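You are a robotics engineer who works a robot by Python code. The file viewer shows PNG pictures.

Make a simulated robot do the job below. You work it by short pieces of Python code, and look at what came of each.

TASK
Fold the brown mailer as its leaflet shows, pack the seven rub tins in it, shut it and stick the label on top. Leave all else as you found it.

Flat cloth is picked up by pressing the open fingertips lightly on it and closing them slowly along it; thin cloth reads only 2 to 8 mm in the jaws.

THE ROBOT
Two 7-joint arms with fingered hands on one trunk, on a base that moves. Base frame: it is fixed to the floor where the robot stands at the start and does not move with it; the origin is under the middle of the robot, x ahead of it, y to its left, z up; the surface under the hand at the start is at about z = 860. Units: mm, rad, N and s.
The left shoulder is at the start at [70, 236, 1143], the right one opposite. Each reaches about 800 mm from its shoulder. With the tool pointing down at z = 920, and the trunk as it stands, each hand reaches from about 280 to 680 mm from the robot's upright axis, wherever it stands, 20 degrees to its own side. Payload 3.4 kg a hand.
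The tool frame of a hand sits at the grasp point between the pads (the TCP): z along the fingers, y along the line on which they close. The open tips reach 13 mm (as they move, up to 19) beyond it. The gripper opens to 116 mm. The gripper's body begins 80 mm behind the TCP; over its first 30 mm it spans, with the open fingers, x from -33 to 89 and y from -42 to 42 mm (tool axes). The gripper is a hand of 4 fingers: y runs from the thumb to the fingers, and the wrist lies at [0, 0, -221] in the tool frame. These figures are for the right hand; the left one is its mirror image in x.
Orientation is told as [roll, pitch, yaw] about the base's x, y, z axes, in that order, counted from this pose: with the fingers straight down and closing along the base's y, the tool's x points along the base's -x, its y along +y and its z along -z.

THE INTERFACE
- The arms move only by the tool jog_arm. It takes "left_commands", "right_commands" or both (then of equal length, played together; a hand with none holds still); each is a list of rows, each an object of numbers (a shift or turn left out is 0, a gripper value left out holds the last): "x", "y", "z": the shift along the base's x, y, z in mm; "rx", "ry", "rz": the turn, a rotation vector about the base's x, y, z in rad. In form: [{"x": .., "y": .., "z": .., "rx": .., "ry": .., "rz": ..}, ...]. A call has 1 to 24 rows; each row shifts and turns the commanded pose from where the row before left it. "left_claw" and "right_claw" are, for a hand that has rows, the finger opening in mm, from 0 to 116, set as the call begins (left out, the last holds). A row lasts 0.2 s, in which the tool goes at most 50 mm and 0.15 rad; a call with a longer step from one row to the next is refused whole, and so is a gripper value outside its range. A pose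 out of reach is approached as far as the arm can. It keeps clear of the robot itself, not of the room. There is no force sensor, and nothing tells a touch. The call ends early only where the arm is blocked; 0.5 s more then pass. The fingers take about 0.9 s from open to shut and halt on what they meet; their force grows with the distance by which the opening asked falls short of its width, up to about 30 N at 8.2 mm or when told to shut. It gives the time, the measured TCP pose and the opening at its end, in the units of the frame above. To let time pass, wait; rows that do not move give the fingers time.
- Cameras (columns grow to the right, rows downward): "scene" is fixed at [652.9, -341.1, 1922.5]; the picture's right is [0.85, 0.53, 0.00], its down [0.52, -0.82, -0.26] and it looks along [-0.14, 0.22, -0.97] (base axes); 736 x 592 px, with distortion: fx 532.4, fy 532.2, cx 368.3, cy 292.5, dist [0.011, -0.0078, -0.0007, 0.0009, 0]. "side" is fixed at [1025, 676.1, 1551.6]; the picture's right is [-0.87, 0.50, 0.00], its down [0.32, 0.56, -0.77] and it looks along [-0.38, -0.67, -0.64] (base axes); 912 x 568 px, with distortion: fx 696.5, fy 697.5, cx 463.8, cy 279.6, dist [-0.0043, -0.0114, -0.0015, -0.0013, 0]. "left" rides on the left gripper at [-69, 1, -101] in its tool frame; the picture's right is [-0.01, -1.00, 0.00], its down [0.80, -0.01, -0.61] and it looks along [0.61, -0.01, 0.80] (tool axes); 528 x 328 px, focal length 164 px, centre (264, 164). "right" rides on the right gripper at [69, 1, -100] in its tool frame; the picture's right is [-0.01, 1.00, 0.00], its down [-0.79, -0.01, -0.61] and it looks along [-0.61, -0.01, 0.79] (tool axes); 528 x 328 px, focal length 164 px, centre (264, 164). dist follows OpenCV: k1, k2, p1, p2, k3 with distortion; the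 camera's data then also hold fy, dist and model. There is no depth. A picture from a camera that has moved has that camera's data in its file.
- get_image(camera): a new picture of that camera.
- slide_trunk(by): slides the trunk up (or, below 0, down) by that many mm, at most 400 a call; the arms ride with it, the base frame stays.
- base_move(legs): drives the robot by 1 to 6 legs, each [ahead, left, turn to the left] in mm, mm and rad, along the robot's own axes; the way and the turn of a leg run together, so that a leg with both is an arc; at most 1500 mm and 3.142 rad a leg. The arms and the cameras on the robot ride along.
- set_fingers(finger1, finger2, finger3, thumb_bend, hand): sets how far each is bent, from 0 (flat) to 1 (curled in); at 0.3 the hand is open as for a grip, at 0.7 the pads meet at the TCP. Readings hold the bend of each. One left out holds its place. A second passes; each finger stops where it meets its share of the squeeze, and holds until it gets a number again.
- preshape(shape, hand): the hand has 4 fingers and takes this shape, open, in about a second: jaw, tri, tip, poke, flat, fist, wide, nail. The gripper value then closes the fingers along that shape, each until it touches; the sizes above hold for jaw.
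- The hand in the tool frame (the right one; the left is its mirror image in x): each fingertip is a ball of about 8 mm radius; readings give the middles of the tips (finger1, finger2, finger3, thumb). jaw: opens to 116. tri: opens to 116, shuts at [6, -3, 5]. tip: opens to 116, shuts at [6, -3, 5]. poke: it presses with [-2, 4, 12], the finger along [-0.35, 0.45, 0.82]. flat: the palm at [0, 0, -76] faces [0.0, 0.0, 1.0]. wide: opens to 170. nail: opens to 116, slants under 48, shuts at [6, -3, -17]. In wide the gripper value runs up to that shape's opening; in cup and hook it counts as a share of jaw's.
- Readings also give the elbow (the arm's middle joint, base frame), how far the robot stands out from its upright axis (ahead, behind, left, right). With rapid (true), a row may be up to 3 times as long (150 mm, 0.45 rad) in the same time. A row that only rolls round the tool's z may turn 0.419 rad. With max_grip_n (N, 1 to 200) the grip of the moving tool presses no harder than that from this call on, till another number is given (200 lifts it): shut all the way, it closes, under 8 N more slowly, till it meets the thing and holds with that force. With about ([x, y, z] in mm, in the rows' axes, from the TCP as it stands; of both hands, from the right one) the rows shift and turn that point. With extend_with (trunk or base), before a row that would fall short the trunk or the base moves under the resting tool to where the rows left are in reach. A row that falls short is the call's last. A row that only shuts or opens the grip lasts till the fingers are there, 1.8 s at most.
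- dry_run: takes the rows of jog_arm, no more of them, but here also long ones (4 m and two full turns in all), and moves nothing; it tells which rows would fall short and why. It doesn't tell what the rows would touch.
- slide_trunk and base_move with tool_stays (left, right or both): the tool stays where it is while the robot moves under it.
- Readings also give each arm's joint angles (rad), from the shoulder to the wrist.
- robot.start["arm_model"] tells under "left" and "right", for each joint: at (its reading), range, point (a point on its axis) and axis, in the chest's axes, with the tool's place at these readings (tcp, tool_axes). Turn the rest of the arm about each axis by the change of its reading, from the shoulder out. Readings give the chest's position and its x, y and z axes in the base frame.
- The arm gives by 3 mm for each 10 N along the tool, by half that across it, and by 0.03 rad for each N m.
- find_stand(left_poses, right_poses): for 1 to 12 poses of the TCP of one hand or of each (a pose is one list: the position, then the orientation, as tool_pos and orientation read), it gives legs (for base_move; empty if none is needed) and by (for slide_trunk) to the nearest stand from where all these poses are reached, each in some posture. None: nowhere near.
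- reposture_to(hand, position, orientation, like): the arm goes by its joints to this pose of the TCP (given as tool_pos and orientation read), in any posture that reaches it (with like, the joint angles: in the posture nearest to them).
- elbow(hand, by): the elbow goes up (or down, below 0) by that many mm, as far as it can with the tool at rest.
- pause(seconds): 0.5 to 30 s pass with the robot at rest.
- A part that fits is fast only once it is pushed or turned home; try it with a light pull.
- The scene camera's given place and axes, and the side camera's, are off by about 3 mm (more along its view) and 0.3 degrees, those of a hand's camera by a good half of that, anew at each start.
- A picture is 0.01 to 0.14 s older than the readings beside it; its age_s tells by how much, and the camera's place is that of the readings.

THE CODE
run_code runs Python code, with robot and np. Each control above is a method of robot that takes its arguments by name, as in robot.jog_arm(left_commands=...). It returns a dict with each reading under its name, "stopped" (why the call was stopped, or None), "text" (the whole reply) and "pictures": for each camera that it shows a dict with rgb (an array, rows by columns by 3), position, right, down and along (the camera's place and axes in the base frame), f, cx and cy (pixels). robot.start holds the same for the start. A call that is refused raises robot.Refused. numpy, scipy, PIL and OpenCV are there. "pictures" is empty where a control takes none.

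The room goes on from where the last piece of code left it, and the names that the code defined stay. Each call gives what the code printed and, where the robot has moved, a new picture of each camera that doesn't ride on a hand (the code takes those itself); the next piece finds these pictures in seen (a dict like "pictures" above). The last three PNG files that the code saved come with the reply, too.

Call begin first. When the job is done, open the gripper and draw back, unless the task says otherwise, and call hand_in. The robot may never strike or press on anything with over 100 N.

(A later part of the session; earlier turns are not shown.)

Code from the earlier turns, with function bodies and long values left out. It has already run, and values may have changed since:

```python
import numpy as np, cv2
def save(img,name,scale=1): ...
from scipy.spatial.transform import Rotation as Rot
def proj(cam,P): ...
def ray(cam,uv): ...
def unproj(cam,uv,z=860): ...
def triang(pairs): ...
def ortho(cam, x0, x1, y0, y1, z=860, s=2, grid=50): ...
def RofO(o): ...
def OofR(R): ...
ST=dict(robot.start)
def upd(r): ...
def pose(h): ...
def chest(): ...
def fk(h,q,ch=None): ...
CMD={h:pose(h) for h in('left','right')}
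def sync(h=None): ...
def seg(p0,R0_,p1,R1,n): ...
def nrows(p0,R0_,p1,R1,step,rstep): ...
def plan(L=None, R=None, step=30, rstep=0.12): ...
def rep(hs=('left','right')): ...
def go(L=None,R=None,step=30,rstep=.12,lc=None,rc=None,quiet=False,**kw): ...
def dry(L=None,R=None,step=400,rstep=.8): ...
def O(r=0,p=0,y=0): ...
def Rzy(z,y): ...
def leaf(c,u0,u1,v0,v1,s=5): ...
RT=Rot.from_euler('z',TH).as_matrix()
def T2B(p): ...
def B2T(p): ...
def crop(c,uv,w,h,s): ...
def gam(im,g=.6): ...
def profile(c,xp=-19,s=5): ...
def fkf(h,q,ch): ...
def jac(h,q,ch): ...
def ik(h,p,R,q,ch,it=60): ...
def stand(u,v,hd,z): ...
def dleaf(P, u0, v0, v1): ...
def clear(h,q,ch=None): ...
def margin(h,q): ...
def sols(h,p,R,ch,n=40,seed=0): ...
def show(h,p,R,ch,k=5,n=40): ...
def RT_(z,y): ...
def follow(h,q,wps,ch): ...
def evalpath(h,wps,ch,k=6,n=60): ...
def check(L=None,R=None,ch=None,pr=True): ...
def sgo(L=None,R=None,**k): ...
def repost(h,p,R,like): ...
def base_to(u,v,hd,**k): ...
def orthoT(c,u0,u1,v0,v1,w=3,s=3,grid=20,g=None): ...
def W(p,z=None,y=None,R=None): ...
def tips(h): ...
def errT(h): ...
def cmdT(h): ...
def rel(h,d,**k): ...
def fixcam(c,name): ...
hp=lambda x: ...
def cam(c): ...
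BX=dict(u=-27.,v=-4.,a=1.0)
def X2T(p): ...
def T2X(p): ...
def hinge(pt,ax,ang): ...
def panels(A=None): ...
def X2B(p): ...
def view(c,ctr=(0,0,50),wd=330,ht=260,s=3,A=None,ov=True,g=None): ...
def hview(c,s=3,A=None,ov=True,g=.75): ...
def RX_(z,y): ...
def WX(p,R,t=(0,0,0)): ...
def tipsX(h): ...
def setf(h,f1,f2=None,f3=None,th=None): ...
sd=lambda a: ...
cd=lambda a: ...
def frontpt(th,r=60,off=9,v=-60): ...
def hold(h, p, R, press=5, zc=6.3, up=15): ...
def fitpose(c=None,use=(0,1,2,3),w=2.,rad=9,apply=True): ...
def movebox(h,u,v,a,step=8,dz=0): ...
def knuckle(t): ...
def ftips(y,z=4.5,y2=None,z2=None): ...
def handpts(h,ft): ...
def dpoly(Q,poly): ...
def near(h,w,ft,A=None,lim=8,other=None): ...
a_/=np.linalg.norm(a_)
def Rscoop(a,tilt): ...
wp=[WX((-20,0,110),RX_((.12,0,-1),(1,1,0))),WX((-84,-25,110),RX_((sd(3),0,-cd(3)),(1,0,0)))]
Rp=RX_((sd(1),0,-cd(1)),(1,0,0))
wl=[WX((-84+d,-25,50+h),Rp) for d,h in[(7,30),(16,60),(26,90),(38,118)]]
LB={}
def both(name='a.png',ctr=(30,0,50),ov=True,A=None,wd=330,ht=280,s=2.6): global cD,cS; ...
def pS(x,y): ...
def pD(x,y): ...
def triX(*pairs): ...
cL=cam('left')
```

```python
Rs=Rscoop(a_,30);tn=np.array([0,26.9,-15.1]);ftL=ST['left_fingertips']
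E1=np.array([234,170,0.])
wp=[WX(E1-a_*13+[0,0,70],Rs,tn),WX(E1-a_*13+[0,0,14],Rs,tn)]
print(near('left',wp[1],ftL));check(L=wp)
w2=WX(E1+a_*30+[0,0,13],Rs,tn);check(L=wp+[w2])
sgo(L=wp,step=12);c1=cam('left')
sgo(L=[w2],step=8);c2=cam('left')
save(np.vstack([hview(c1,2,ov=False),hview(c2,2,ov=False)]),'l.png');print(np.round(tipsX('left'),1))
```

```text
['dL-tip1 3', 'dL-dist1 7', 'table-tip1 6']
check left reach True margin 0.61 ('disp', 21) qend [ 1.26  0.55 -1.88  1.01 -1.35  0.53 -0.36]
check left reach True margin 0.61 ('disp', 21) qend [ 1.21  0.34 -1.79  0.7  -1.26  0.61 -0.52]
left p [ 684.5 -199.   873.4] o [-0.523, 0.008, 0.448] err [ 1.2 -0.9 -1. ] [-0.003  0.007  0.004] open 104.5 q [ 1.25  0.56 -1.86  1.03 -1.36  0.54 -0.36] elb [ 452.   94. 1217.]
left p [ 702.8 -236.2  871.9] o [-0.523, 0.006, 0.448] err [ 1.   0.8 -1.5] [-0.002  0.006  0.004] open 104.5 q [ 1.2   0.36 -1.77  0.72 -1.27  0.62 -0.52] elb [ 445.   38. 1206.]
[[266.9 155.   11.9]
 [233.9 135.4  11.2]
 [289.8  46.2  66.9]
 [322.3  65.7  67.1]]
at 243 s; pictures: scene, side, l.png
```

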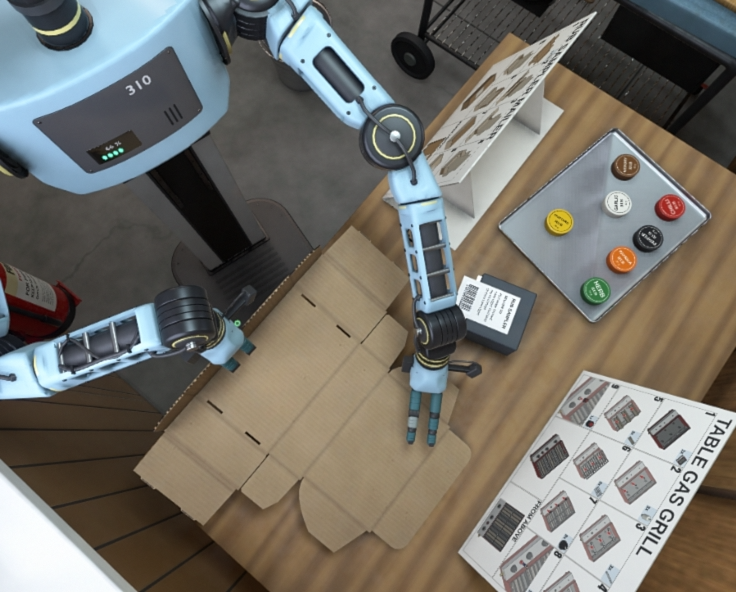

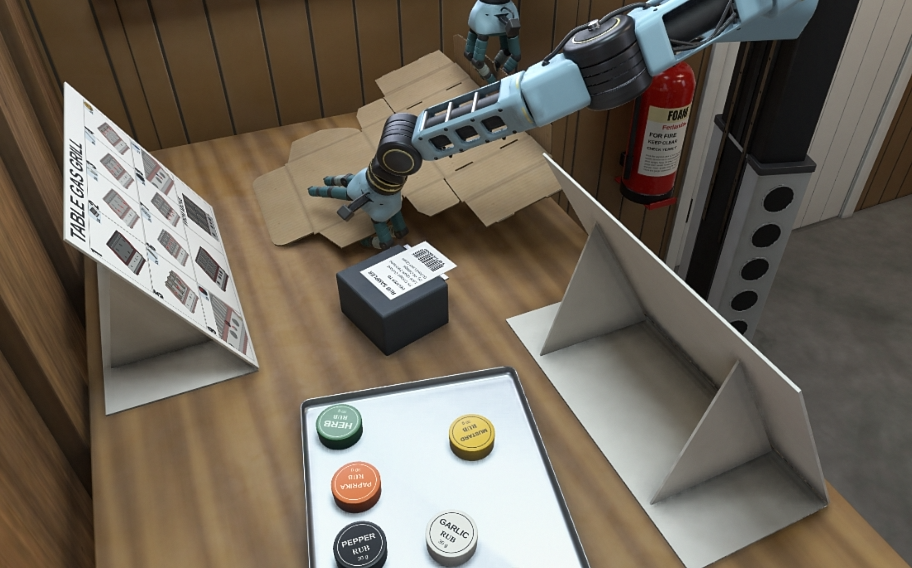

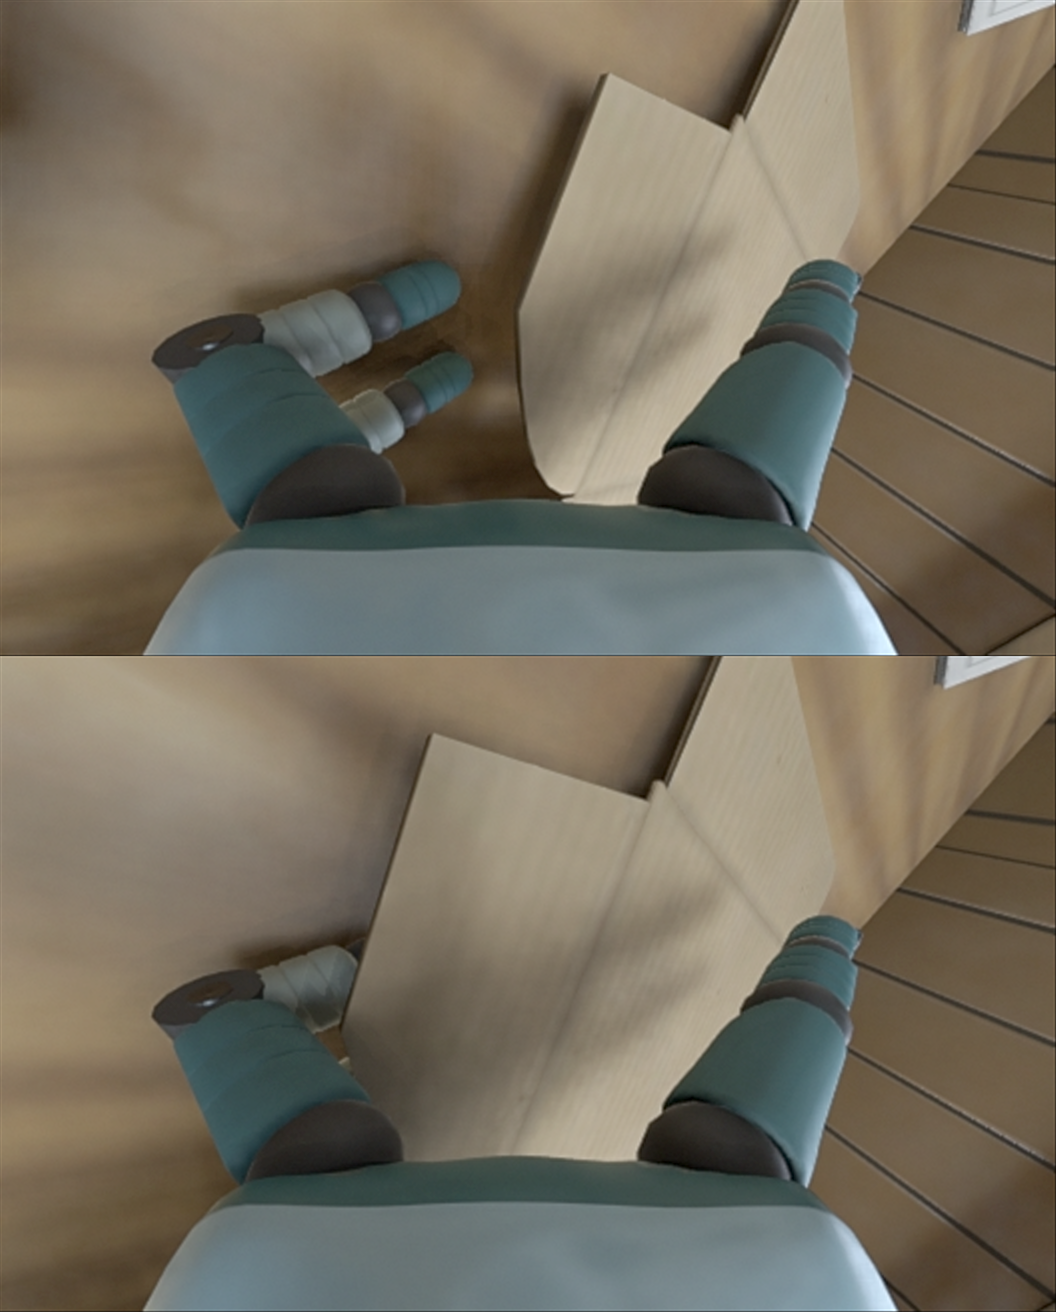

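```python
Rw=[WX((-84+d,-25,50+h),Rp) for d,h in[(26,90),(16,60),(7,30),(0,1)]]
Lw=[WX(E1+a_*30+[-24*f,4*f,13],Rs,tn) for f in(.25,.5,.75,1)]
sgo(L=Lw,R=Rw,step=8)
go(R=(None,None),rc=45,max_grip_n=200,quiet=True)
rel('right',(0,0,55),quiet=True)
fitpose(w=7)
wp=[WX((-20,0,110),RX_((.12,0,-1),(1,1,0))),WX((-25,15,65),RX_((0,0,-1),(0,1,0)))]
sgo(R=wp);setf('right',.12)
both(ctr=(100,60,30));save(hview(cam('left'),2),'l.png')
```

```text
left p [ 677.9 -230.5  872.2] o [-0.524, 0.006, 0.448] err [-0.5 -0.  -1.2] [-0.003  0.005  0.004] open 104.5 q [ 1.25  0.47 -1.87  0.97 -1.39  0.54 -0.3 ] elb [ 449.   66. 1218.]
right p [ 339.8 -344.6  911.6] o [0.026, 0.005, -1.714] err [ 0.8 -1.9  0.6] [ 0.004 -0.009  0.006] open 0.5 q [ 0.82  0.62 -1.33  1.96  0.91 -1.56  1.  ] elb [ 113. -558. 1149.]
slot 0 [-4.5  1.5] 0.95; slot 1 [-3.75  0.25] 0.98; slot 2 [-4.75 -0.5 ] 0.82; slot 3 [-5.   -2.25] 0.95; 
pose [-84.5 -56.2] -0.26
right p [ 398.5 -311.1  924.4] o [0.008, 0.008, -0.105] err [ 1.  -2.3 -0.6] [0.009 0.007 0.004] open 44.3 q [ 1.09  0.41 -1.52  1.7   1.13 -1.48 -0.58] elb [ 183. -530. 1185.]
at 254 s; pictures: scene, side, a.png, l.png
```

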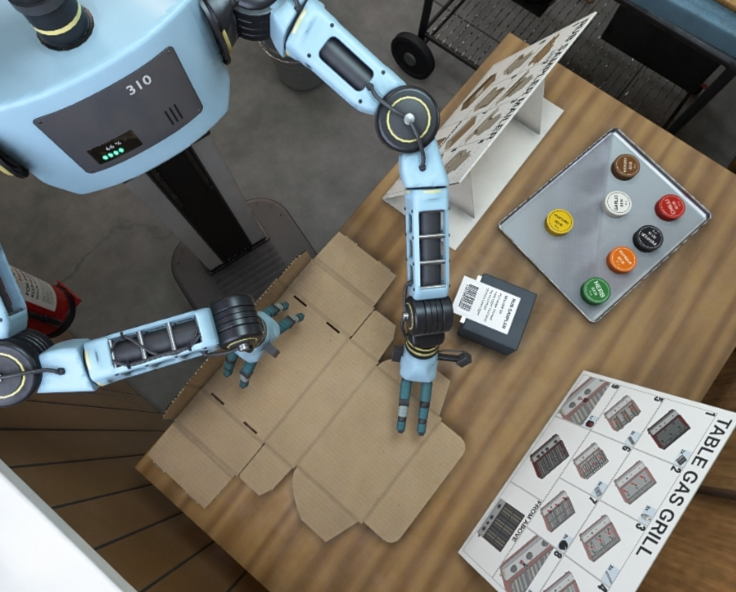

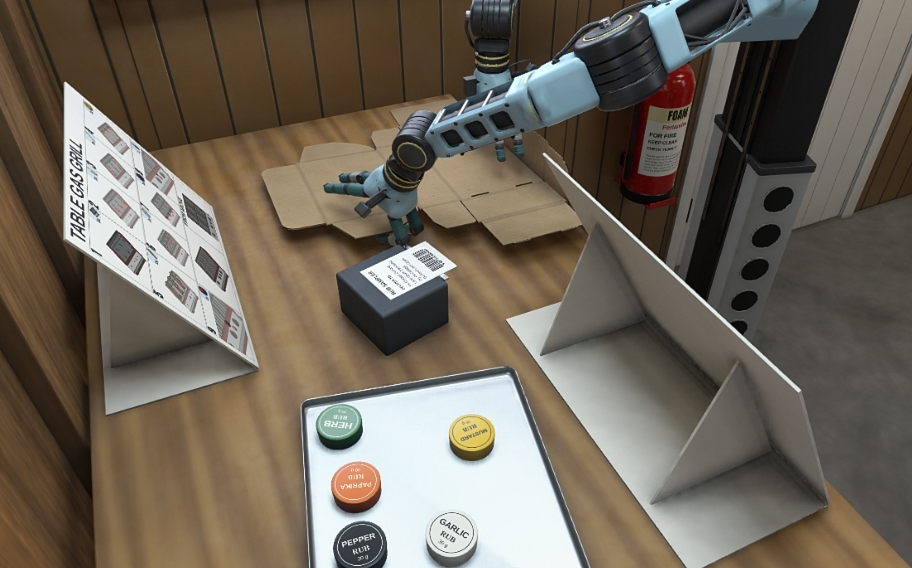

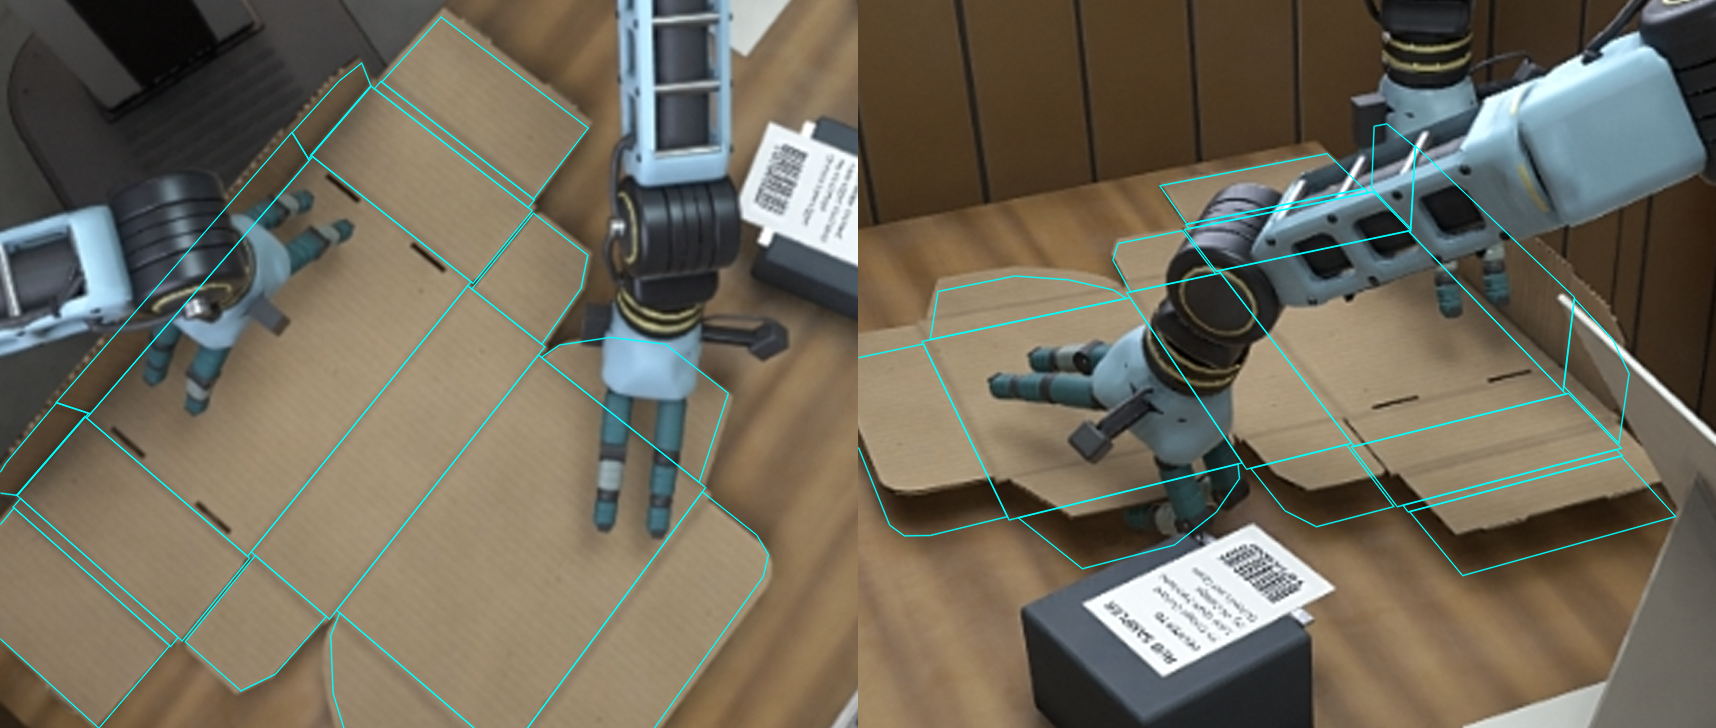

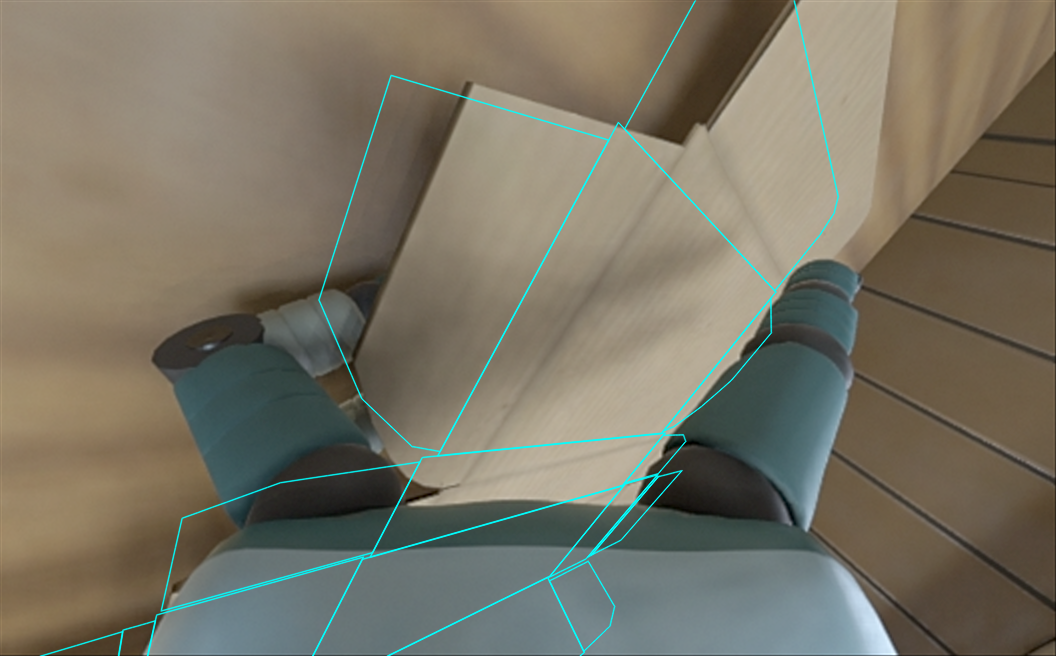

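```python
upd(robot.elbow(hand='right',by=-45));sync('right')
hold('right',(-22,15),RX_((0,0,-1),(0,1,0)),7,up=25)
fitpose()
from scipy.spatial.transform import Slerp
def RBX(): return RT@Rot.from_euler('z',BX['a'],degrees=True).as_matrix()
def Rv(th): return Rot.from_euler('y',-th,degrees=True).as_matrix()
def backpt(th,r,v,off): return np.array([81+r*cd(th)+off*sd(th),v,2+r*sd(th)-off*cd(th)])
print(np.round(tipsX('left'),1))
Rrel0=Rv(8).T@RBX().T@CMD['left'][1]
Rrel1=Rv(92).T@Rzy((.55,-.75,-.35),(1,0,0))
sl=Slerp([0,1],Rot.from_matrix([Rrel0,Rrel1]))
t0=tipsX('left')[:2].mean(0);r0=np.hypot(t0[0]-81,t0[2]);print(t0,r0)
arc=[];ftN=ftips(26.9,-15);ftR=ST['right_fingertips']
for th in(15,25,35,45,55,65,75,85,95):
    f=min(1,(th-8)/60);R=RBX()@Rv(th)@sl(f).as_matrix()
    w=WX(backpt(th,r0+(165-r0)*f,t0[1]+(150-t0[1])*f,10),R,tn);arc.append(w)
    print(th,near('left',w,ftN,{'B':th},4,(CMD['right'],ftR)),np.round(B2T(w[0]-221*R[:,2])))
check(L=arc)
```

```text
hold err [0.4 1.1 5.5]
slot 0 [4.25 1.  ] 0.58; slot 1 [ 3.25 -0.25] 0.87; slot 2 [ 0.   -0.75] 0.65; slot 3 [-0.25 -2.  ] 0.88; 
pose [-83.  -57.1] -0.98
[[241.5 164.2  12.5]
 [209.  143.5  10.9]
 [266.2  56.   67.9]
 [298.4  76.   68.1]]
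[225.27628432 153.82651006  11.7340432 ] 144.75266487133825
15 ['dL-dist0 -8', 'dL-tip0 -2'] [ 87. 175. 212.]
25 ['dL-dist0 -7', 'dL-tip0 -2'] [ 66. 193. 222.]
35 ['dL-dist0 -5', 'dL-tip0 -2'] [ 46. 208. 231.]
45 ['dL-dist0 -3', 'dL-tip0 -2', 'dL-prox1 2'] [ 27. 220. 240.]
55 ['dL-tip0 -1', 'dL-prox1 -1', 'dL-dist0 -1'] [  7. 229. 252.]
65 ['dL-prox1 -6', 'dL-tip0 -0', 'dL-dist0 1'] [-16. 233. 264.]
75 ['dL-prox1 -7', 'dL-tip0 0', 'dL-dist0 2'] [-56. 234. 262.]
85 ['dL-prox1 -8', 'dL-tip0 0', 'dL-dist0 2'] [-100.  235.  248.]
95 ['dL-prox1 -8', 'dL-tip0 0', 'dL-dist0 2'] [-141.  236.  226.]
check left reach True margin 0.06 ('leaf', 22) qend [-0.17  0.74 -0.45  2.2  -2.79  0.41 -1.66]
at 258 s; pictures: scene, side
```

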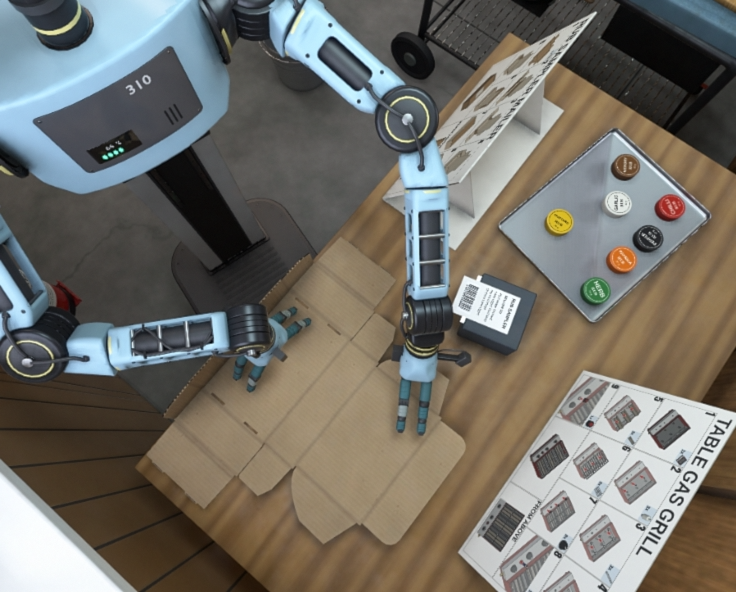

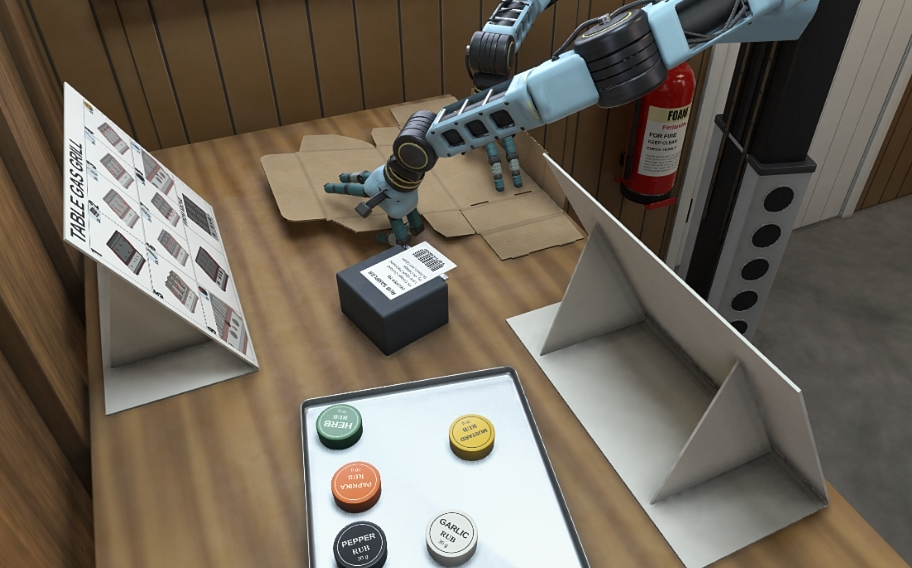

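```python
Rrel1=Rv(92).T@Rzy((.48,-.78,-.42),(1,0,0))
sl=Slerp([0,1],Rot.from_matrix([Rrel0,Rrel1]))
arc={};ftN=ST['left_fingertips']
for th in range(15,100,10):
    f=min(1,(th-8)/70);R=RBX()@Rv(th)@sl(f).as_matrix()
    w=WX(backpt(th,r0+(166-r0)*f,t0[1]+(160-t0[1])*f,10),R,tn);arc[th]=w
    print(th,near('left',w,ftN,{'B':th},4,(CMD['right'],ftR)),np.round(B2T(w[0]-221*R[:,2])))
check(L=list(arc.values()))
sgo(L=[arc[t] for t in(15,25,35,45,55)],step=10,rstep=.08);print(errT('right'))
both(ctr=(80,30,90),A={'B':50});save(hview(cam('left'),2,ov=False),'l.png')
```

```text
15 ['dL-dist1 -8', 'dL-tip1 -1'] [ 87. 176. 212.]
25 ['dL-dist1 -6', 'dL-tip1 -1'] [ 65. 196. 221.]
35 ['dL-dist1 -4', 'dL-tip1 -1'] [ 44. 213. 229.]
45 ['dL-dist1 -2', 'dL-tip1 -1'] [ 25. 227. 237.]
55 ['dL-tip1 -1', 'dL-dist1 -0'] [  5. 239. 246.]
65 ['dL-tip1 -0', 'dL-dist1 1'] [-17. 246. 256.]
75 ['dL-tip1 1', 'dL-prox0 2', 'dL-dist1 3'] [-43. 250. 266.]
85 ['dL-prox0 1', 'dL-tip0 1', 'dL-dist0 4'] [-83. 251. 260.]
95 ['dL-prox0 1', 'dL-tip0 1', 'dL-dist0 4'] [-127.  252.  242.]
check left reach True margin 0.04 ('leaf', 18) qend [ 0.05  1.03 -0.67  2.22 -2.82  0.36 -1.36]
left p [ 605.6 -218.4  991.9] o [-0.713, -0.806, -0.345] err [-0.3  1.   1.2] [ 0.     0.004 -0.   ] open 104.5 q [ 1.34  0.99 -1.89  1.74 -2.18  0.08 -0.62] elb [ 428.  203. 1253.]
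[0.44243404 1.05163839 4.8       ]
at 263 s; pictures: scene, side, a.png, l.png
```

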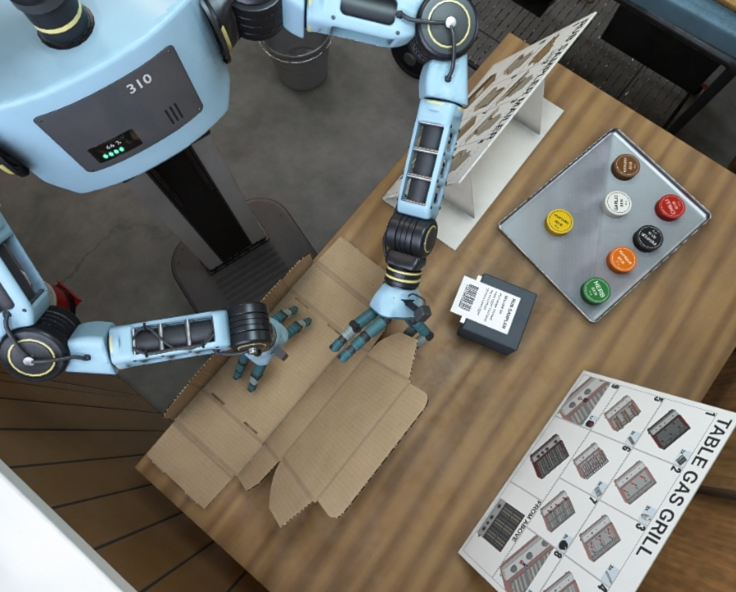

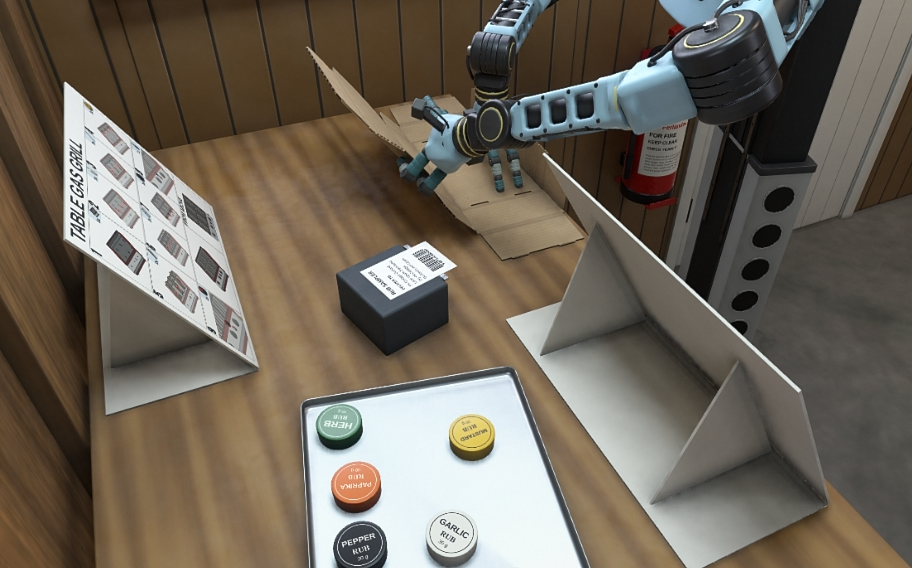

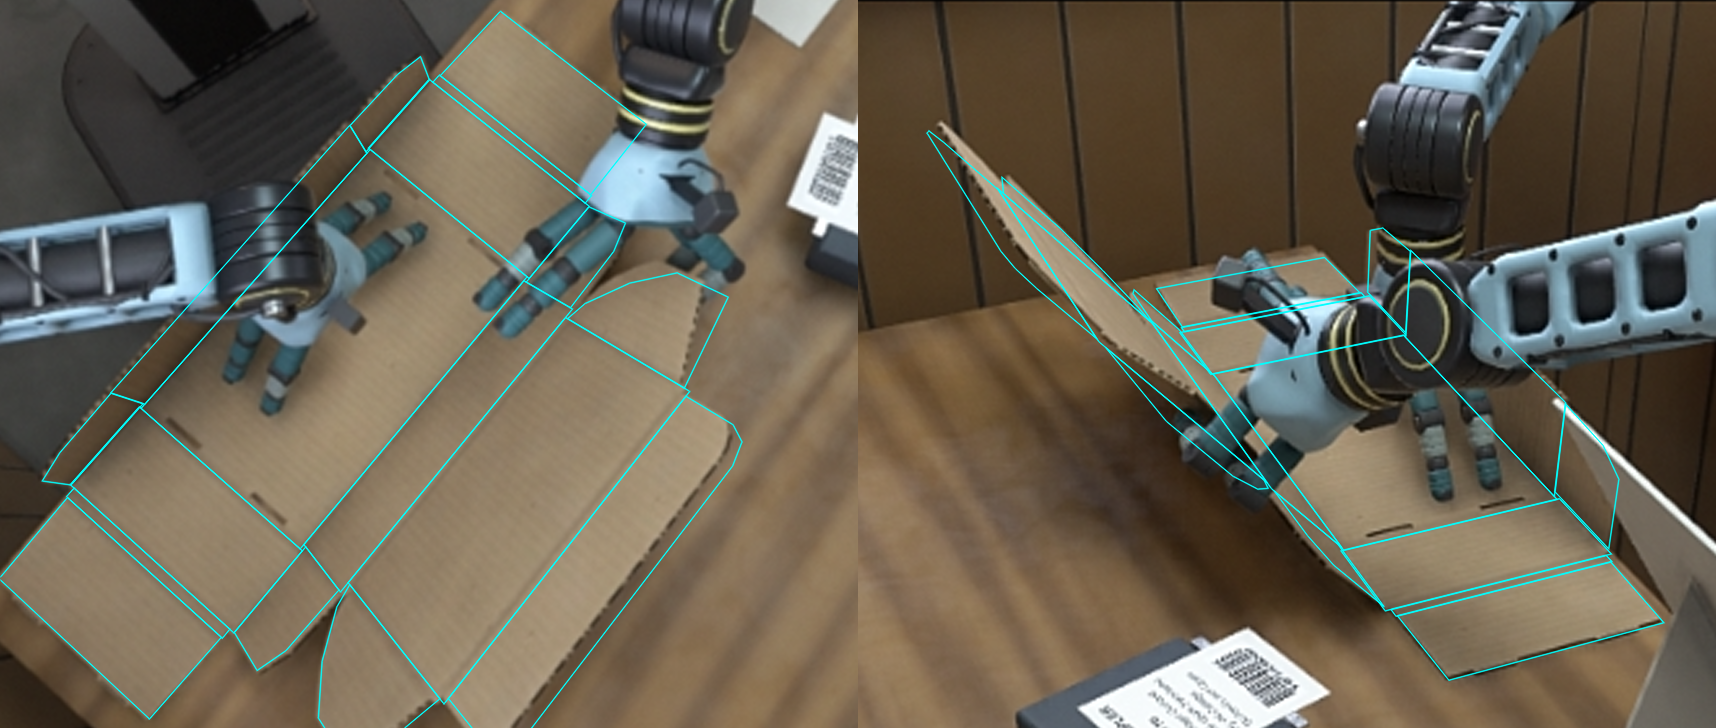

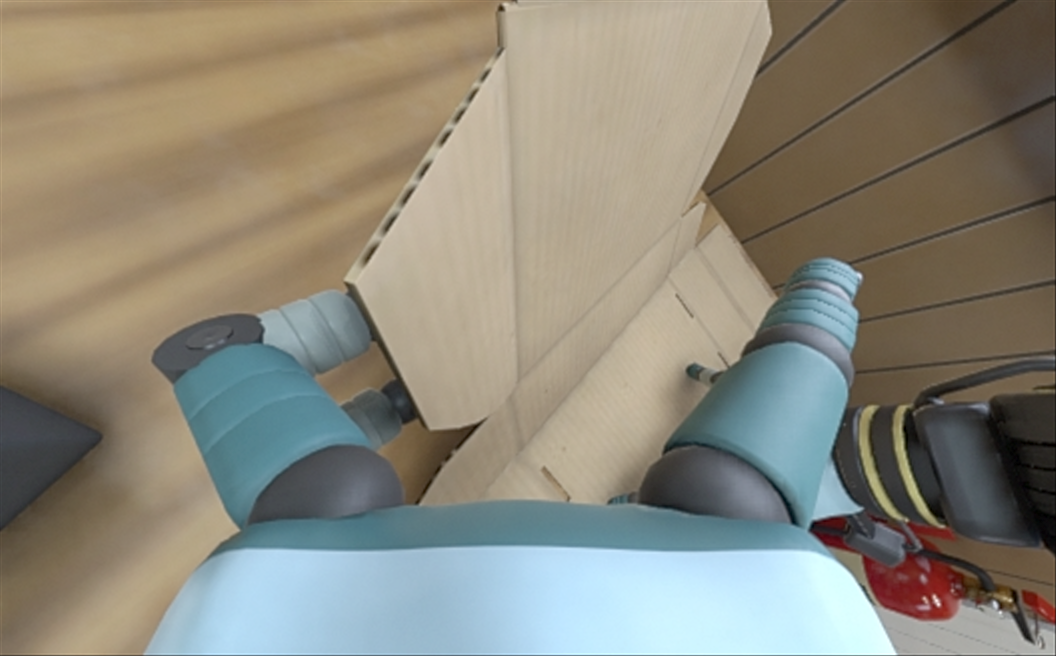

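```python
Rcur=CMD['left'][1];print(np.round(RBX().T@Rcur,2))
for z in[(.48,-.78,-.42),(.4,-.7,-.6),(.3,-.8,-.5),(.35,-.6,-.72),(.55,-.6,-.58),(.3,-.9,-.3),(.6,-.7,-.3)]:
    R1=RBX()@Rzy(z,(1,0,0));s2=Slerp([0,1],Rot.from_matrix([Rcur,R1]))
    ws=[WX(backpt(th,160+5*f,158,10),s2(f).as_matrix(),tn) for th,f in[(65,.25),(75,.5),(85,.75),(95,1)]]
    print(z,near('left',ws[-1],ftN,{'B':86,'lid':14,'dL':15},3,(CMD['right'],ftR)),end=' ');check(L=ws)
```

```text
[[-0.67  0.63  0.39]
 [ 0.15  0.63 -0.76]
 [-0.72 -0.45 -0.52]]
(0.48, -0.78, -0.42) [] check left reach True margin 0.06 ('leaf', 31) qend [ 0.16  1.06 -0.77  2.21 -2.8   0.38 -1.29]
(0.4, -0.7, -0.6) [] check left reach True margin 0.08 ('leaf', 30) qend [ 1.28  1.18 -1.84  2.24 -2.78  0.45 -0.95]
(0.3, -0.8, -0.5) [] check left reach True margin 0.16 ('leaf', 28) qend [ 1.27  1.22 -1.87  2.16 -2.7   0.16 -1.01]
(0.35, -0.6, -0.72) [] check left reach True margin 0.28 ('leaf', 30) qend [ 1.63  1.08 -2.12  2.23 -2.51  0.54 -1.07]
(0.55, -0.6, -0.58) ['dL-prox0 3'] check left reach True margin 0.00 ('leaf', 32) qend [ 0.23  0.96 -0.78  2.29 -2.86  0.81 -1.4 ]
(0.3, -0.9, -0.3) [] check left reach True margin 0.05 ('leaf', 27) qend [ 0.64  1.22 -1.29  2.07 -2.81 -0.07 -1.03]
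(0.6, -0.7, -0.3) ['dL-prox0 2', 'HAND tip3-neck 22'] check left reach True margin 0.02 ('leaf', 34) qend [-0.25  0.63 -0.38  2.21 -2.83  0.43 -1.68]
at 263 s; pictures: none, as the robot has not moved
```

```python
R1=RBX()@Rzy((.35,-.6,-.72),(1,0,0));s2=Slerp([0,1],Rot.from_matrix([Rcur,R1]))
ws=[WX(backpt(th,160+3*f,157,10),s2(f).as_matrix(),tn) for th,f in[(65,.25),(75,.5),(85,.75),(95,1)]]
sgo(L=ws[:3],step=10,rstep=.08);print(errT('right'),clear('left',np.array(ST['left_joint angles'])))
c1=cam('left')
sgo(L=ws[3:],step=10,rstep=.08);print(errT('right'),clear('left',np.array(ST['left_joint angles'])))
fitpose(use=(1,2,3))
both(ctr=(60,30,110),A={'B':85,'lid':12,'dL':15});save(np.vstack([hview(c1,2,ov=False),hview(cam('left'),2,{'B':85,'lid':12,'dL':15})]),'l.png')
```

```text
left p [ 522.7 -200.1 1010.5] o [0.136, -0.82, -1.4] err [-0.9  1.7  0.7] [-0.006  0.007  0.002] open 104.9 q [ 1.59  1.07 -2.1   2.12 -2.45  0.4  -0.92] elb [ 423.  222. 1295.]
[0.88205419 0.69564102 4.8       ] ('leaf', 88)
left p [ 495.7 -190.3 1008.2] o [0.354, -0.695, -1.686] err [-0.1  3.1  1. ] [0.    0.003 0.004] open 105.0 q [ 1.61  1.09 -2.1   2.24 -2.5   0.55 -1.08] elb [ 418.  226. 1293.]
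[0.88205419 0.69564102 4.8       ] ('leaf', 110)
slot 1 [7.75 9.  ] 0.07; slot 2 [ 0.  -0.5] 0.7; slot 3 [-8.    1.75] 0.08; no fit
at 266 s; pictures: scene, side, a.png, l.png
```

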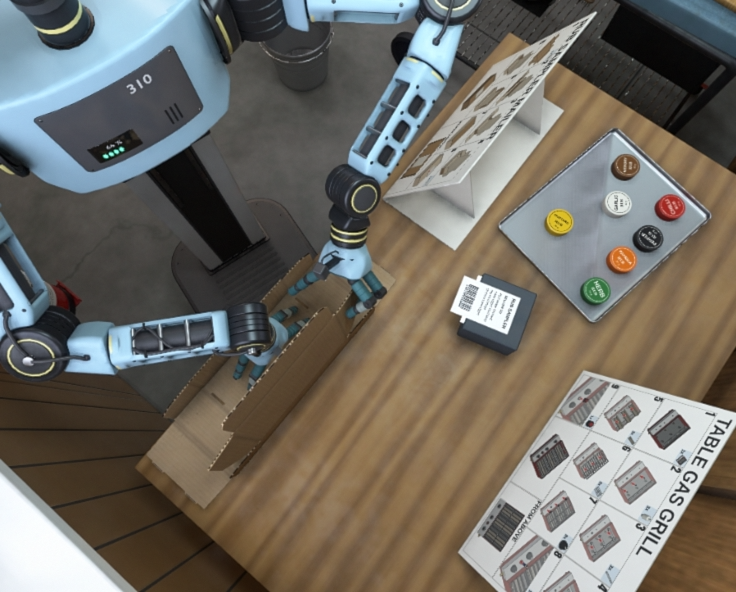

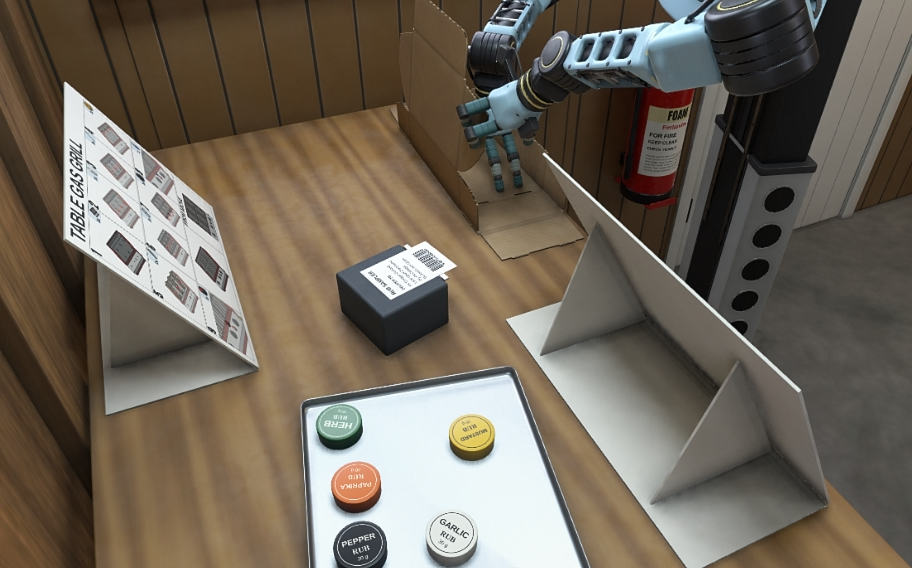

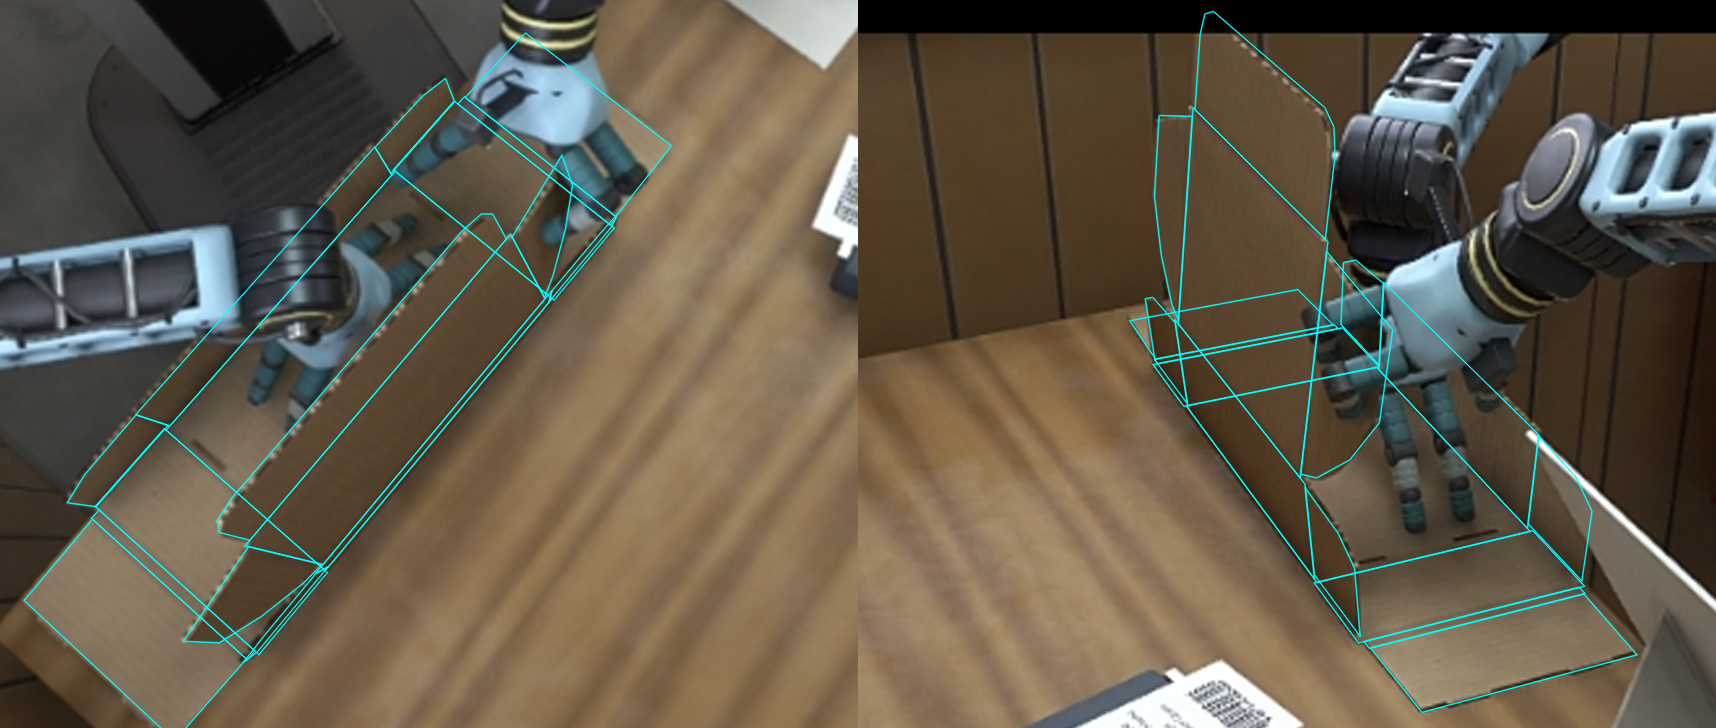

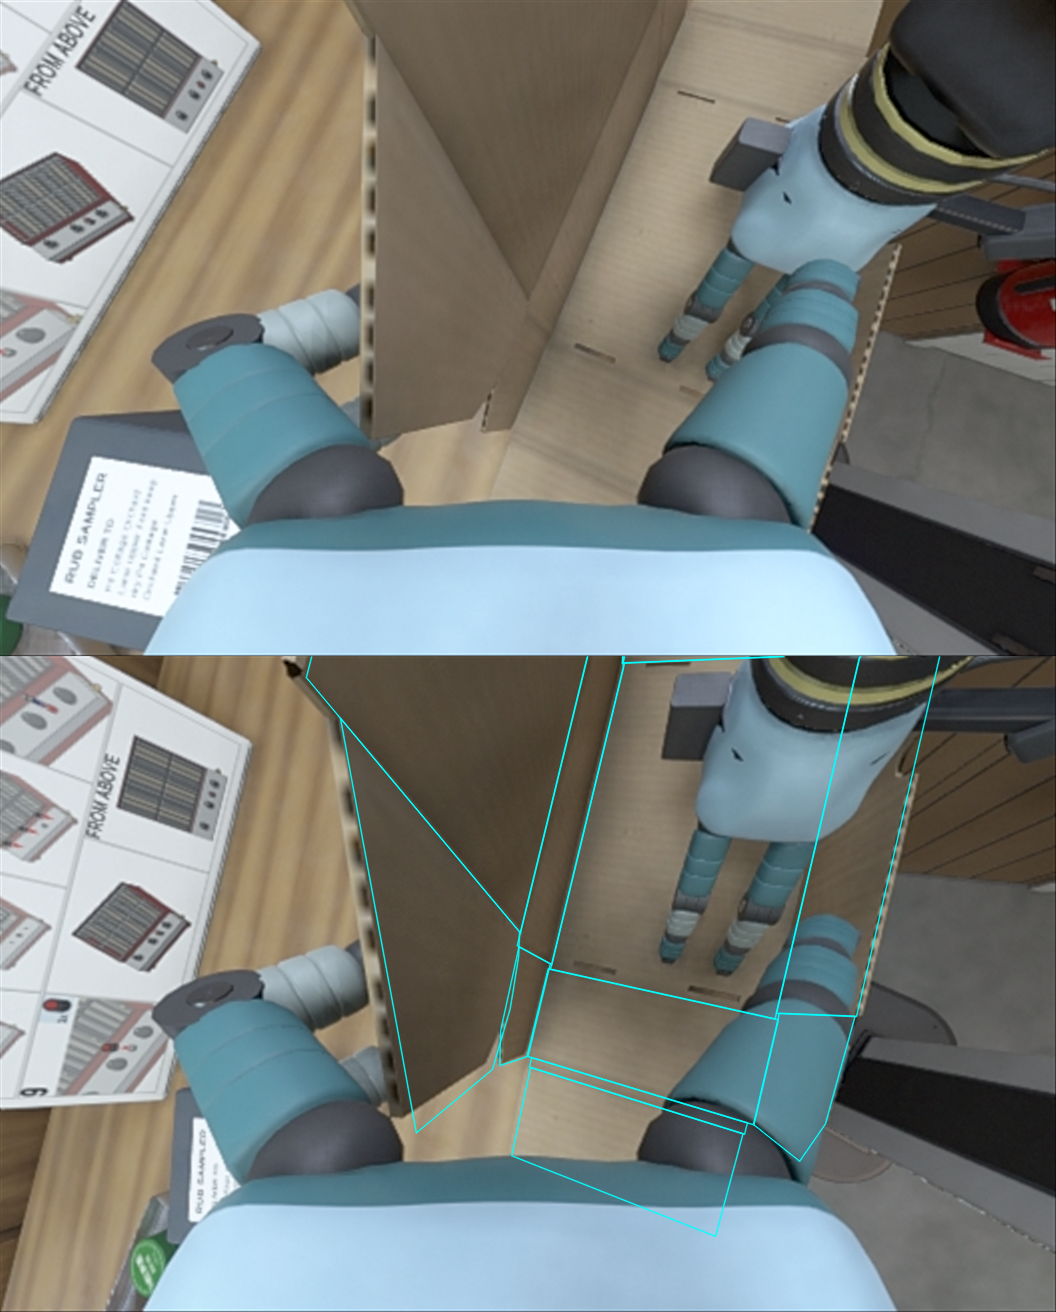

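```python
hookA=[arc[55]]+ws
sgo(L=hookA[::-1][1:]+[arc[45]],step=10,rstep=.08)
both('b.png',ctr=(80,30,90),A={'B':50,'lid':0})
ftC=ftips(7)
for tilt,u0 in[(28,-5),(30,0),(32,5)]:
    Rk=RX_((sd(tilt),0,-cd(tilt)),(-1,0,0));wk=WX((u0,55,11),Rk,(0,7,4.5))
    print(tilt,u0,[ (b,near('right',wk,ftC,{'B':b,'lid':13},2)) for b in(108,112)])
wp=[WX((-22,15,70),RX_((0,0,-1),(0,1,0))),WX((-10,45,70),RX_((.2,0,-1),(-1,1,0))),WX((-5,55,50),Rk,(0,7,4.5)),wk];check(R=wp)
```

```text
left p [ 629.6 -225.   970.8] o [-0.801, -0.618, -0.125] err [ 0.3 -0.7 -1.5] [ 0.001  0.008 -0.002] open 104.6 q [ 1.38  0.88 -1.96  1.61 -1.99  0.08 -0.52] elb [ 441.  177. 1254.]
28 -5 [(108, ['floor-tip0 0']), (112, ['floor-tip0 0', 'tuck-wrist -6'])]
30 0 [(108, ['floor-tip0 0']), (112, ['floor-tip0 0', 'tuck-wrist -2'])]
32 5 [(108, ['floor-tip0 0']), (112, ['floor-tip0 0', 'tuck-wrist 2'])]
check right reach True margin 0.35 ('tab', 38) qend [ 1.04  0.37 -1.8   1.79  0.39 -1.19 -1.68]
at 271 s; pictures: scene, side, b.png
```

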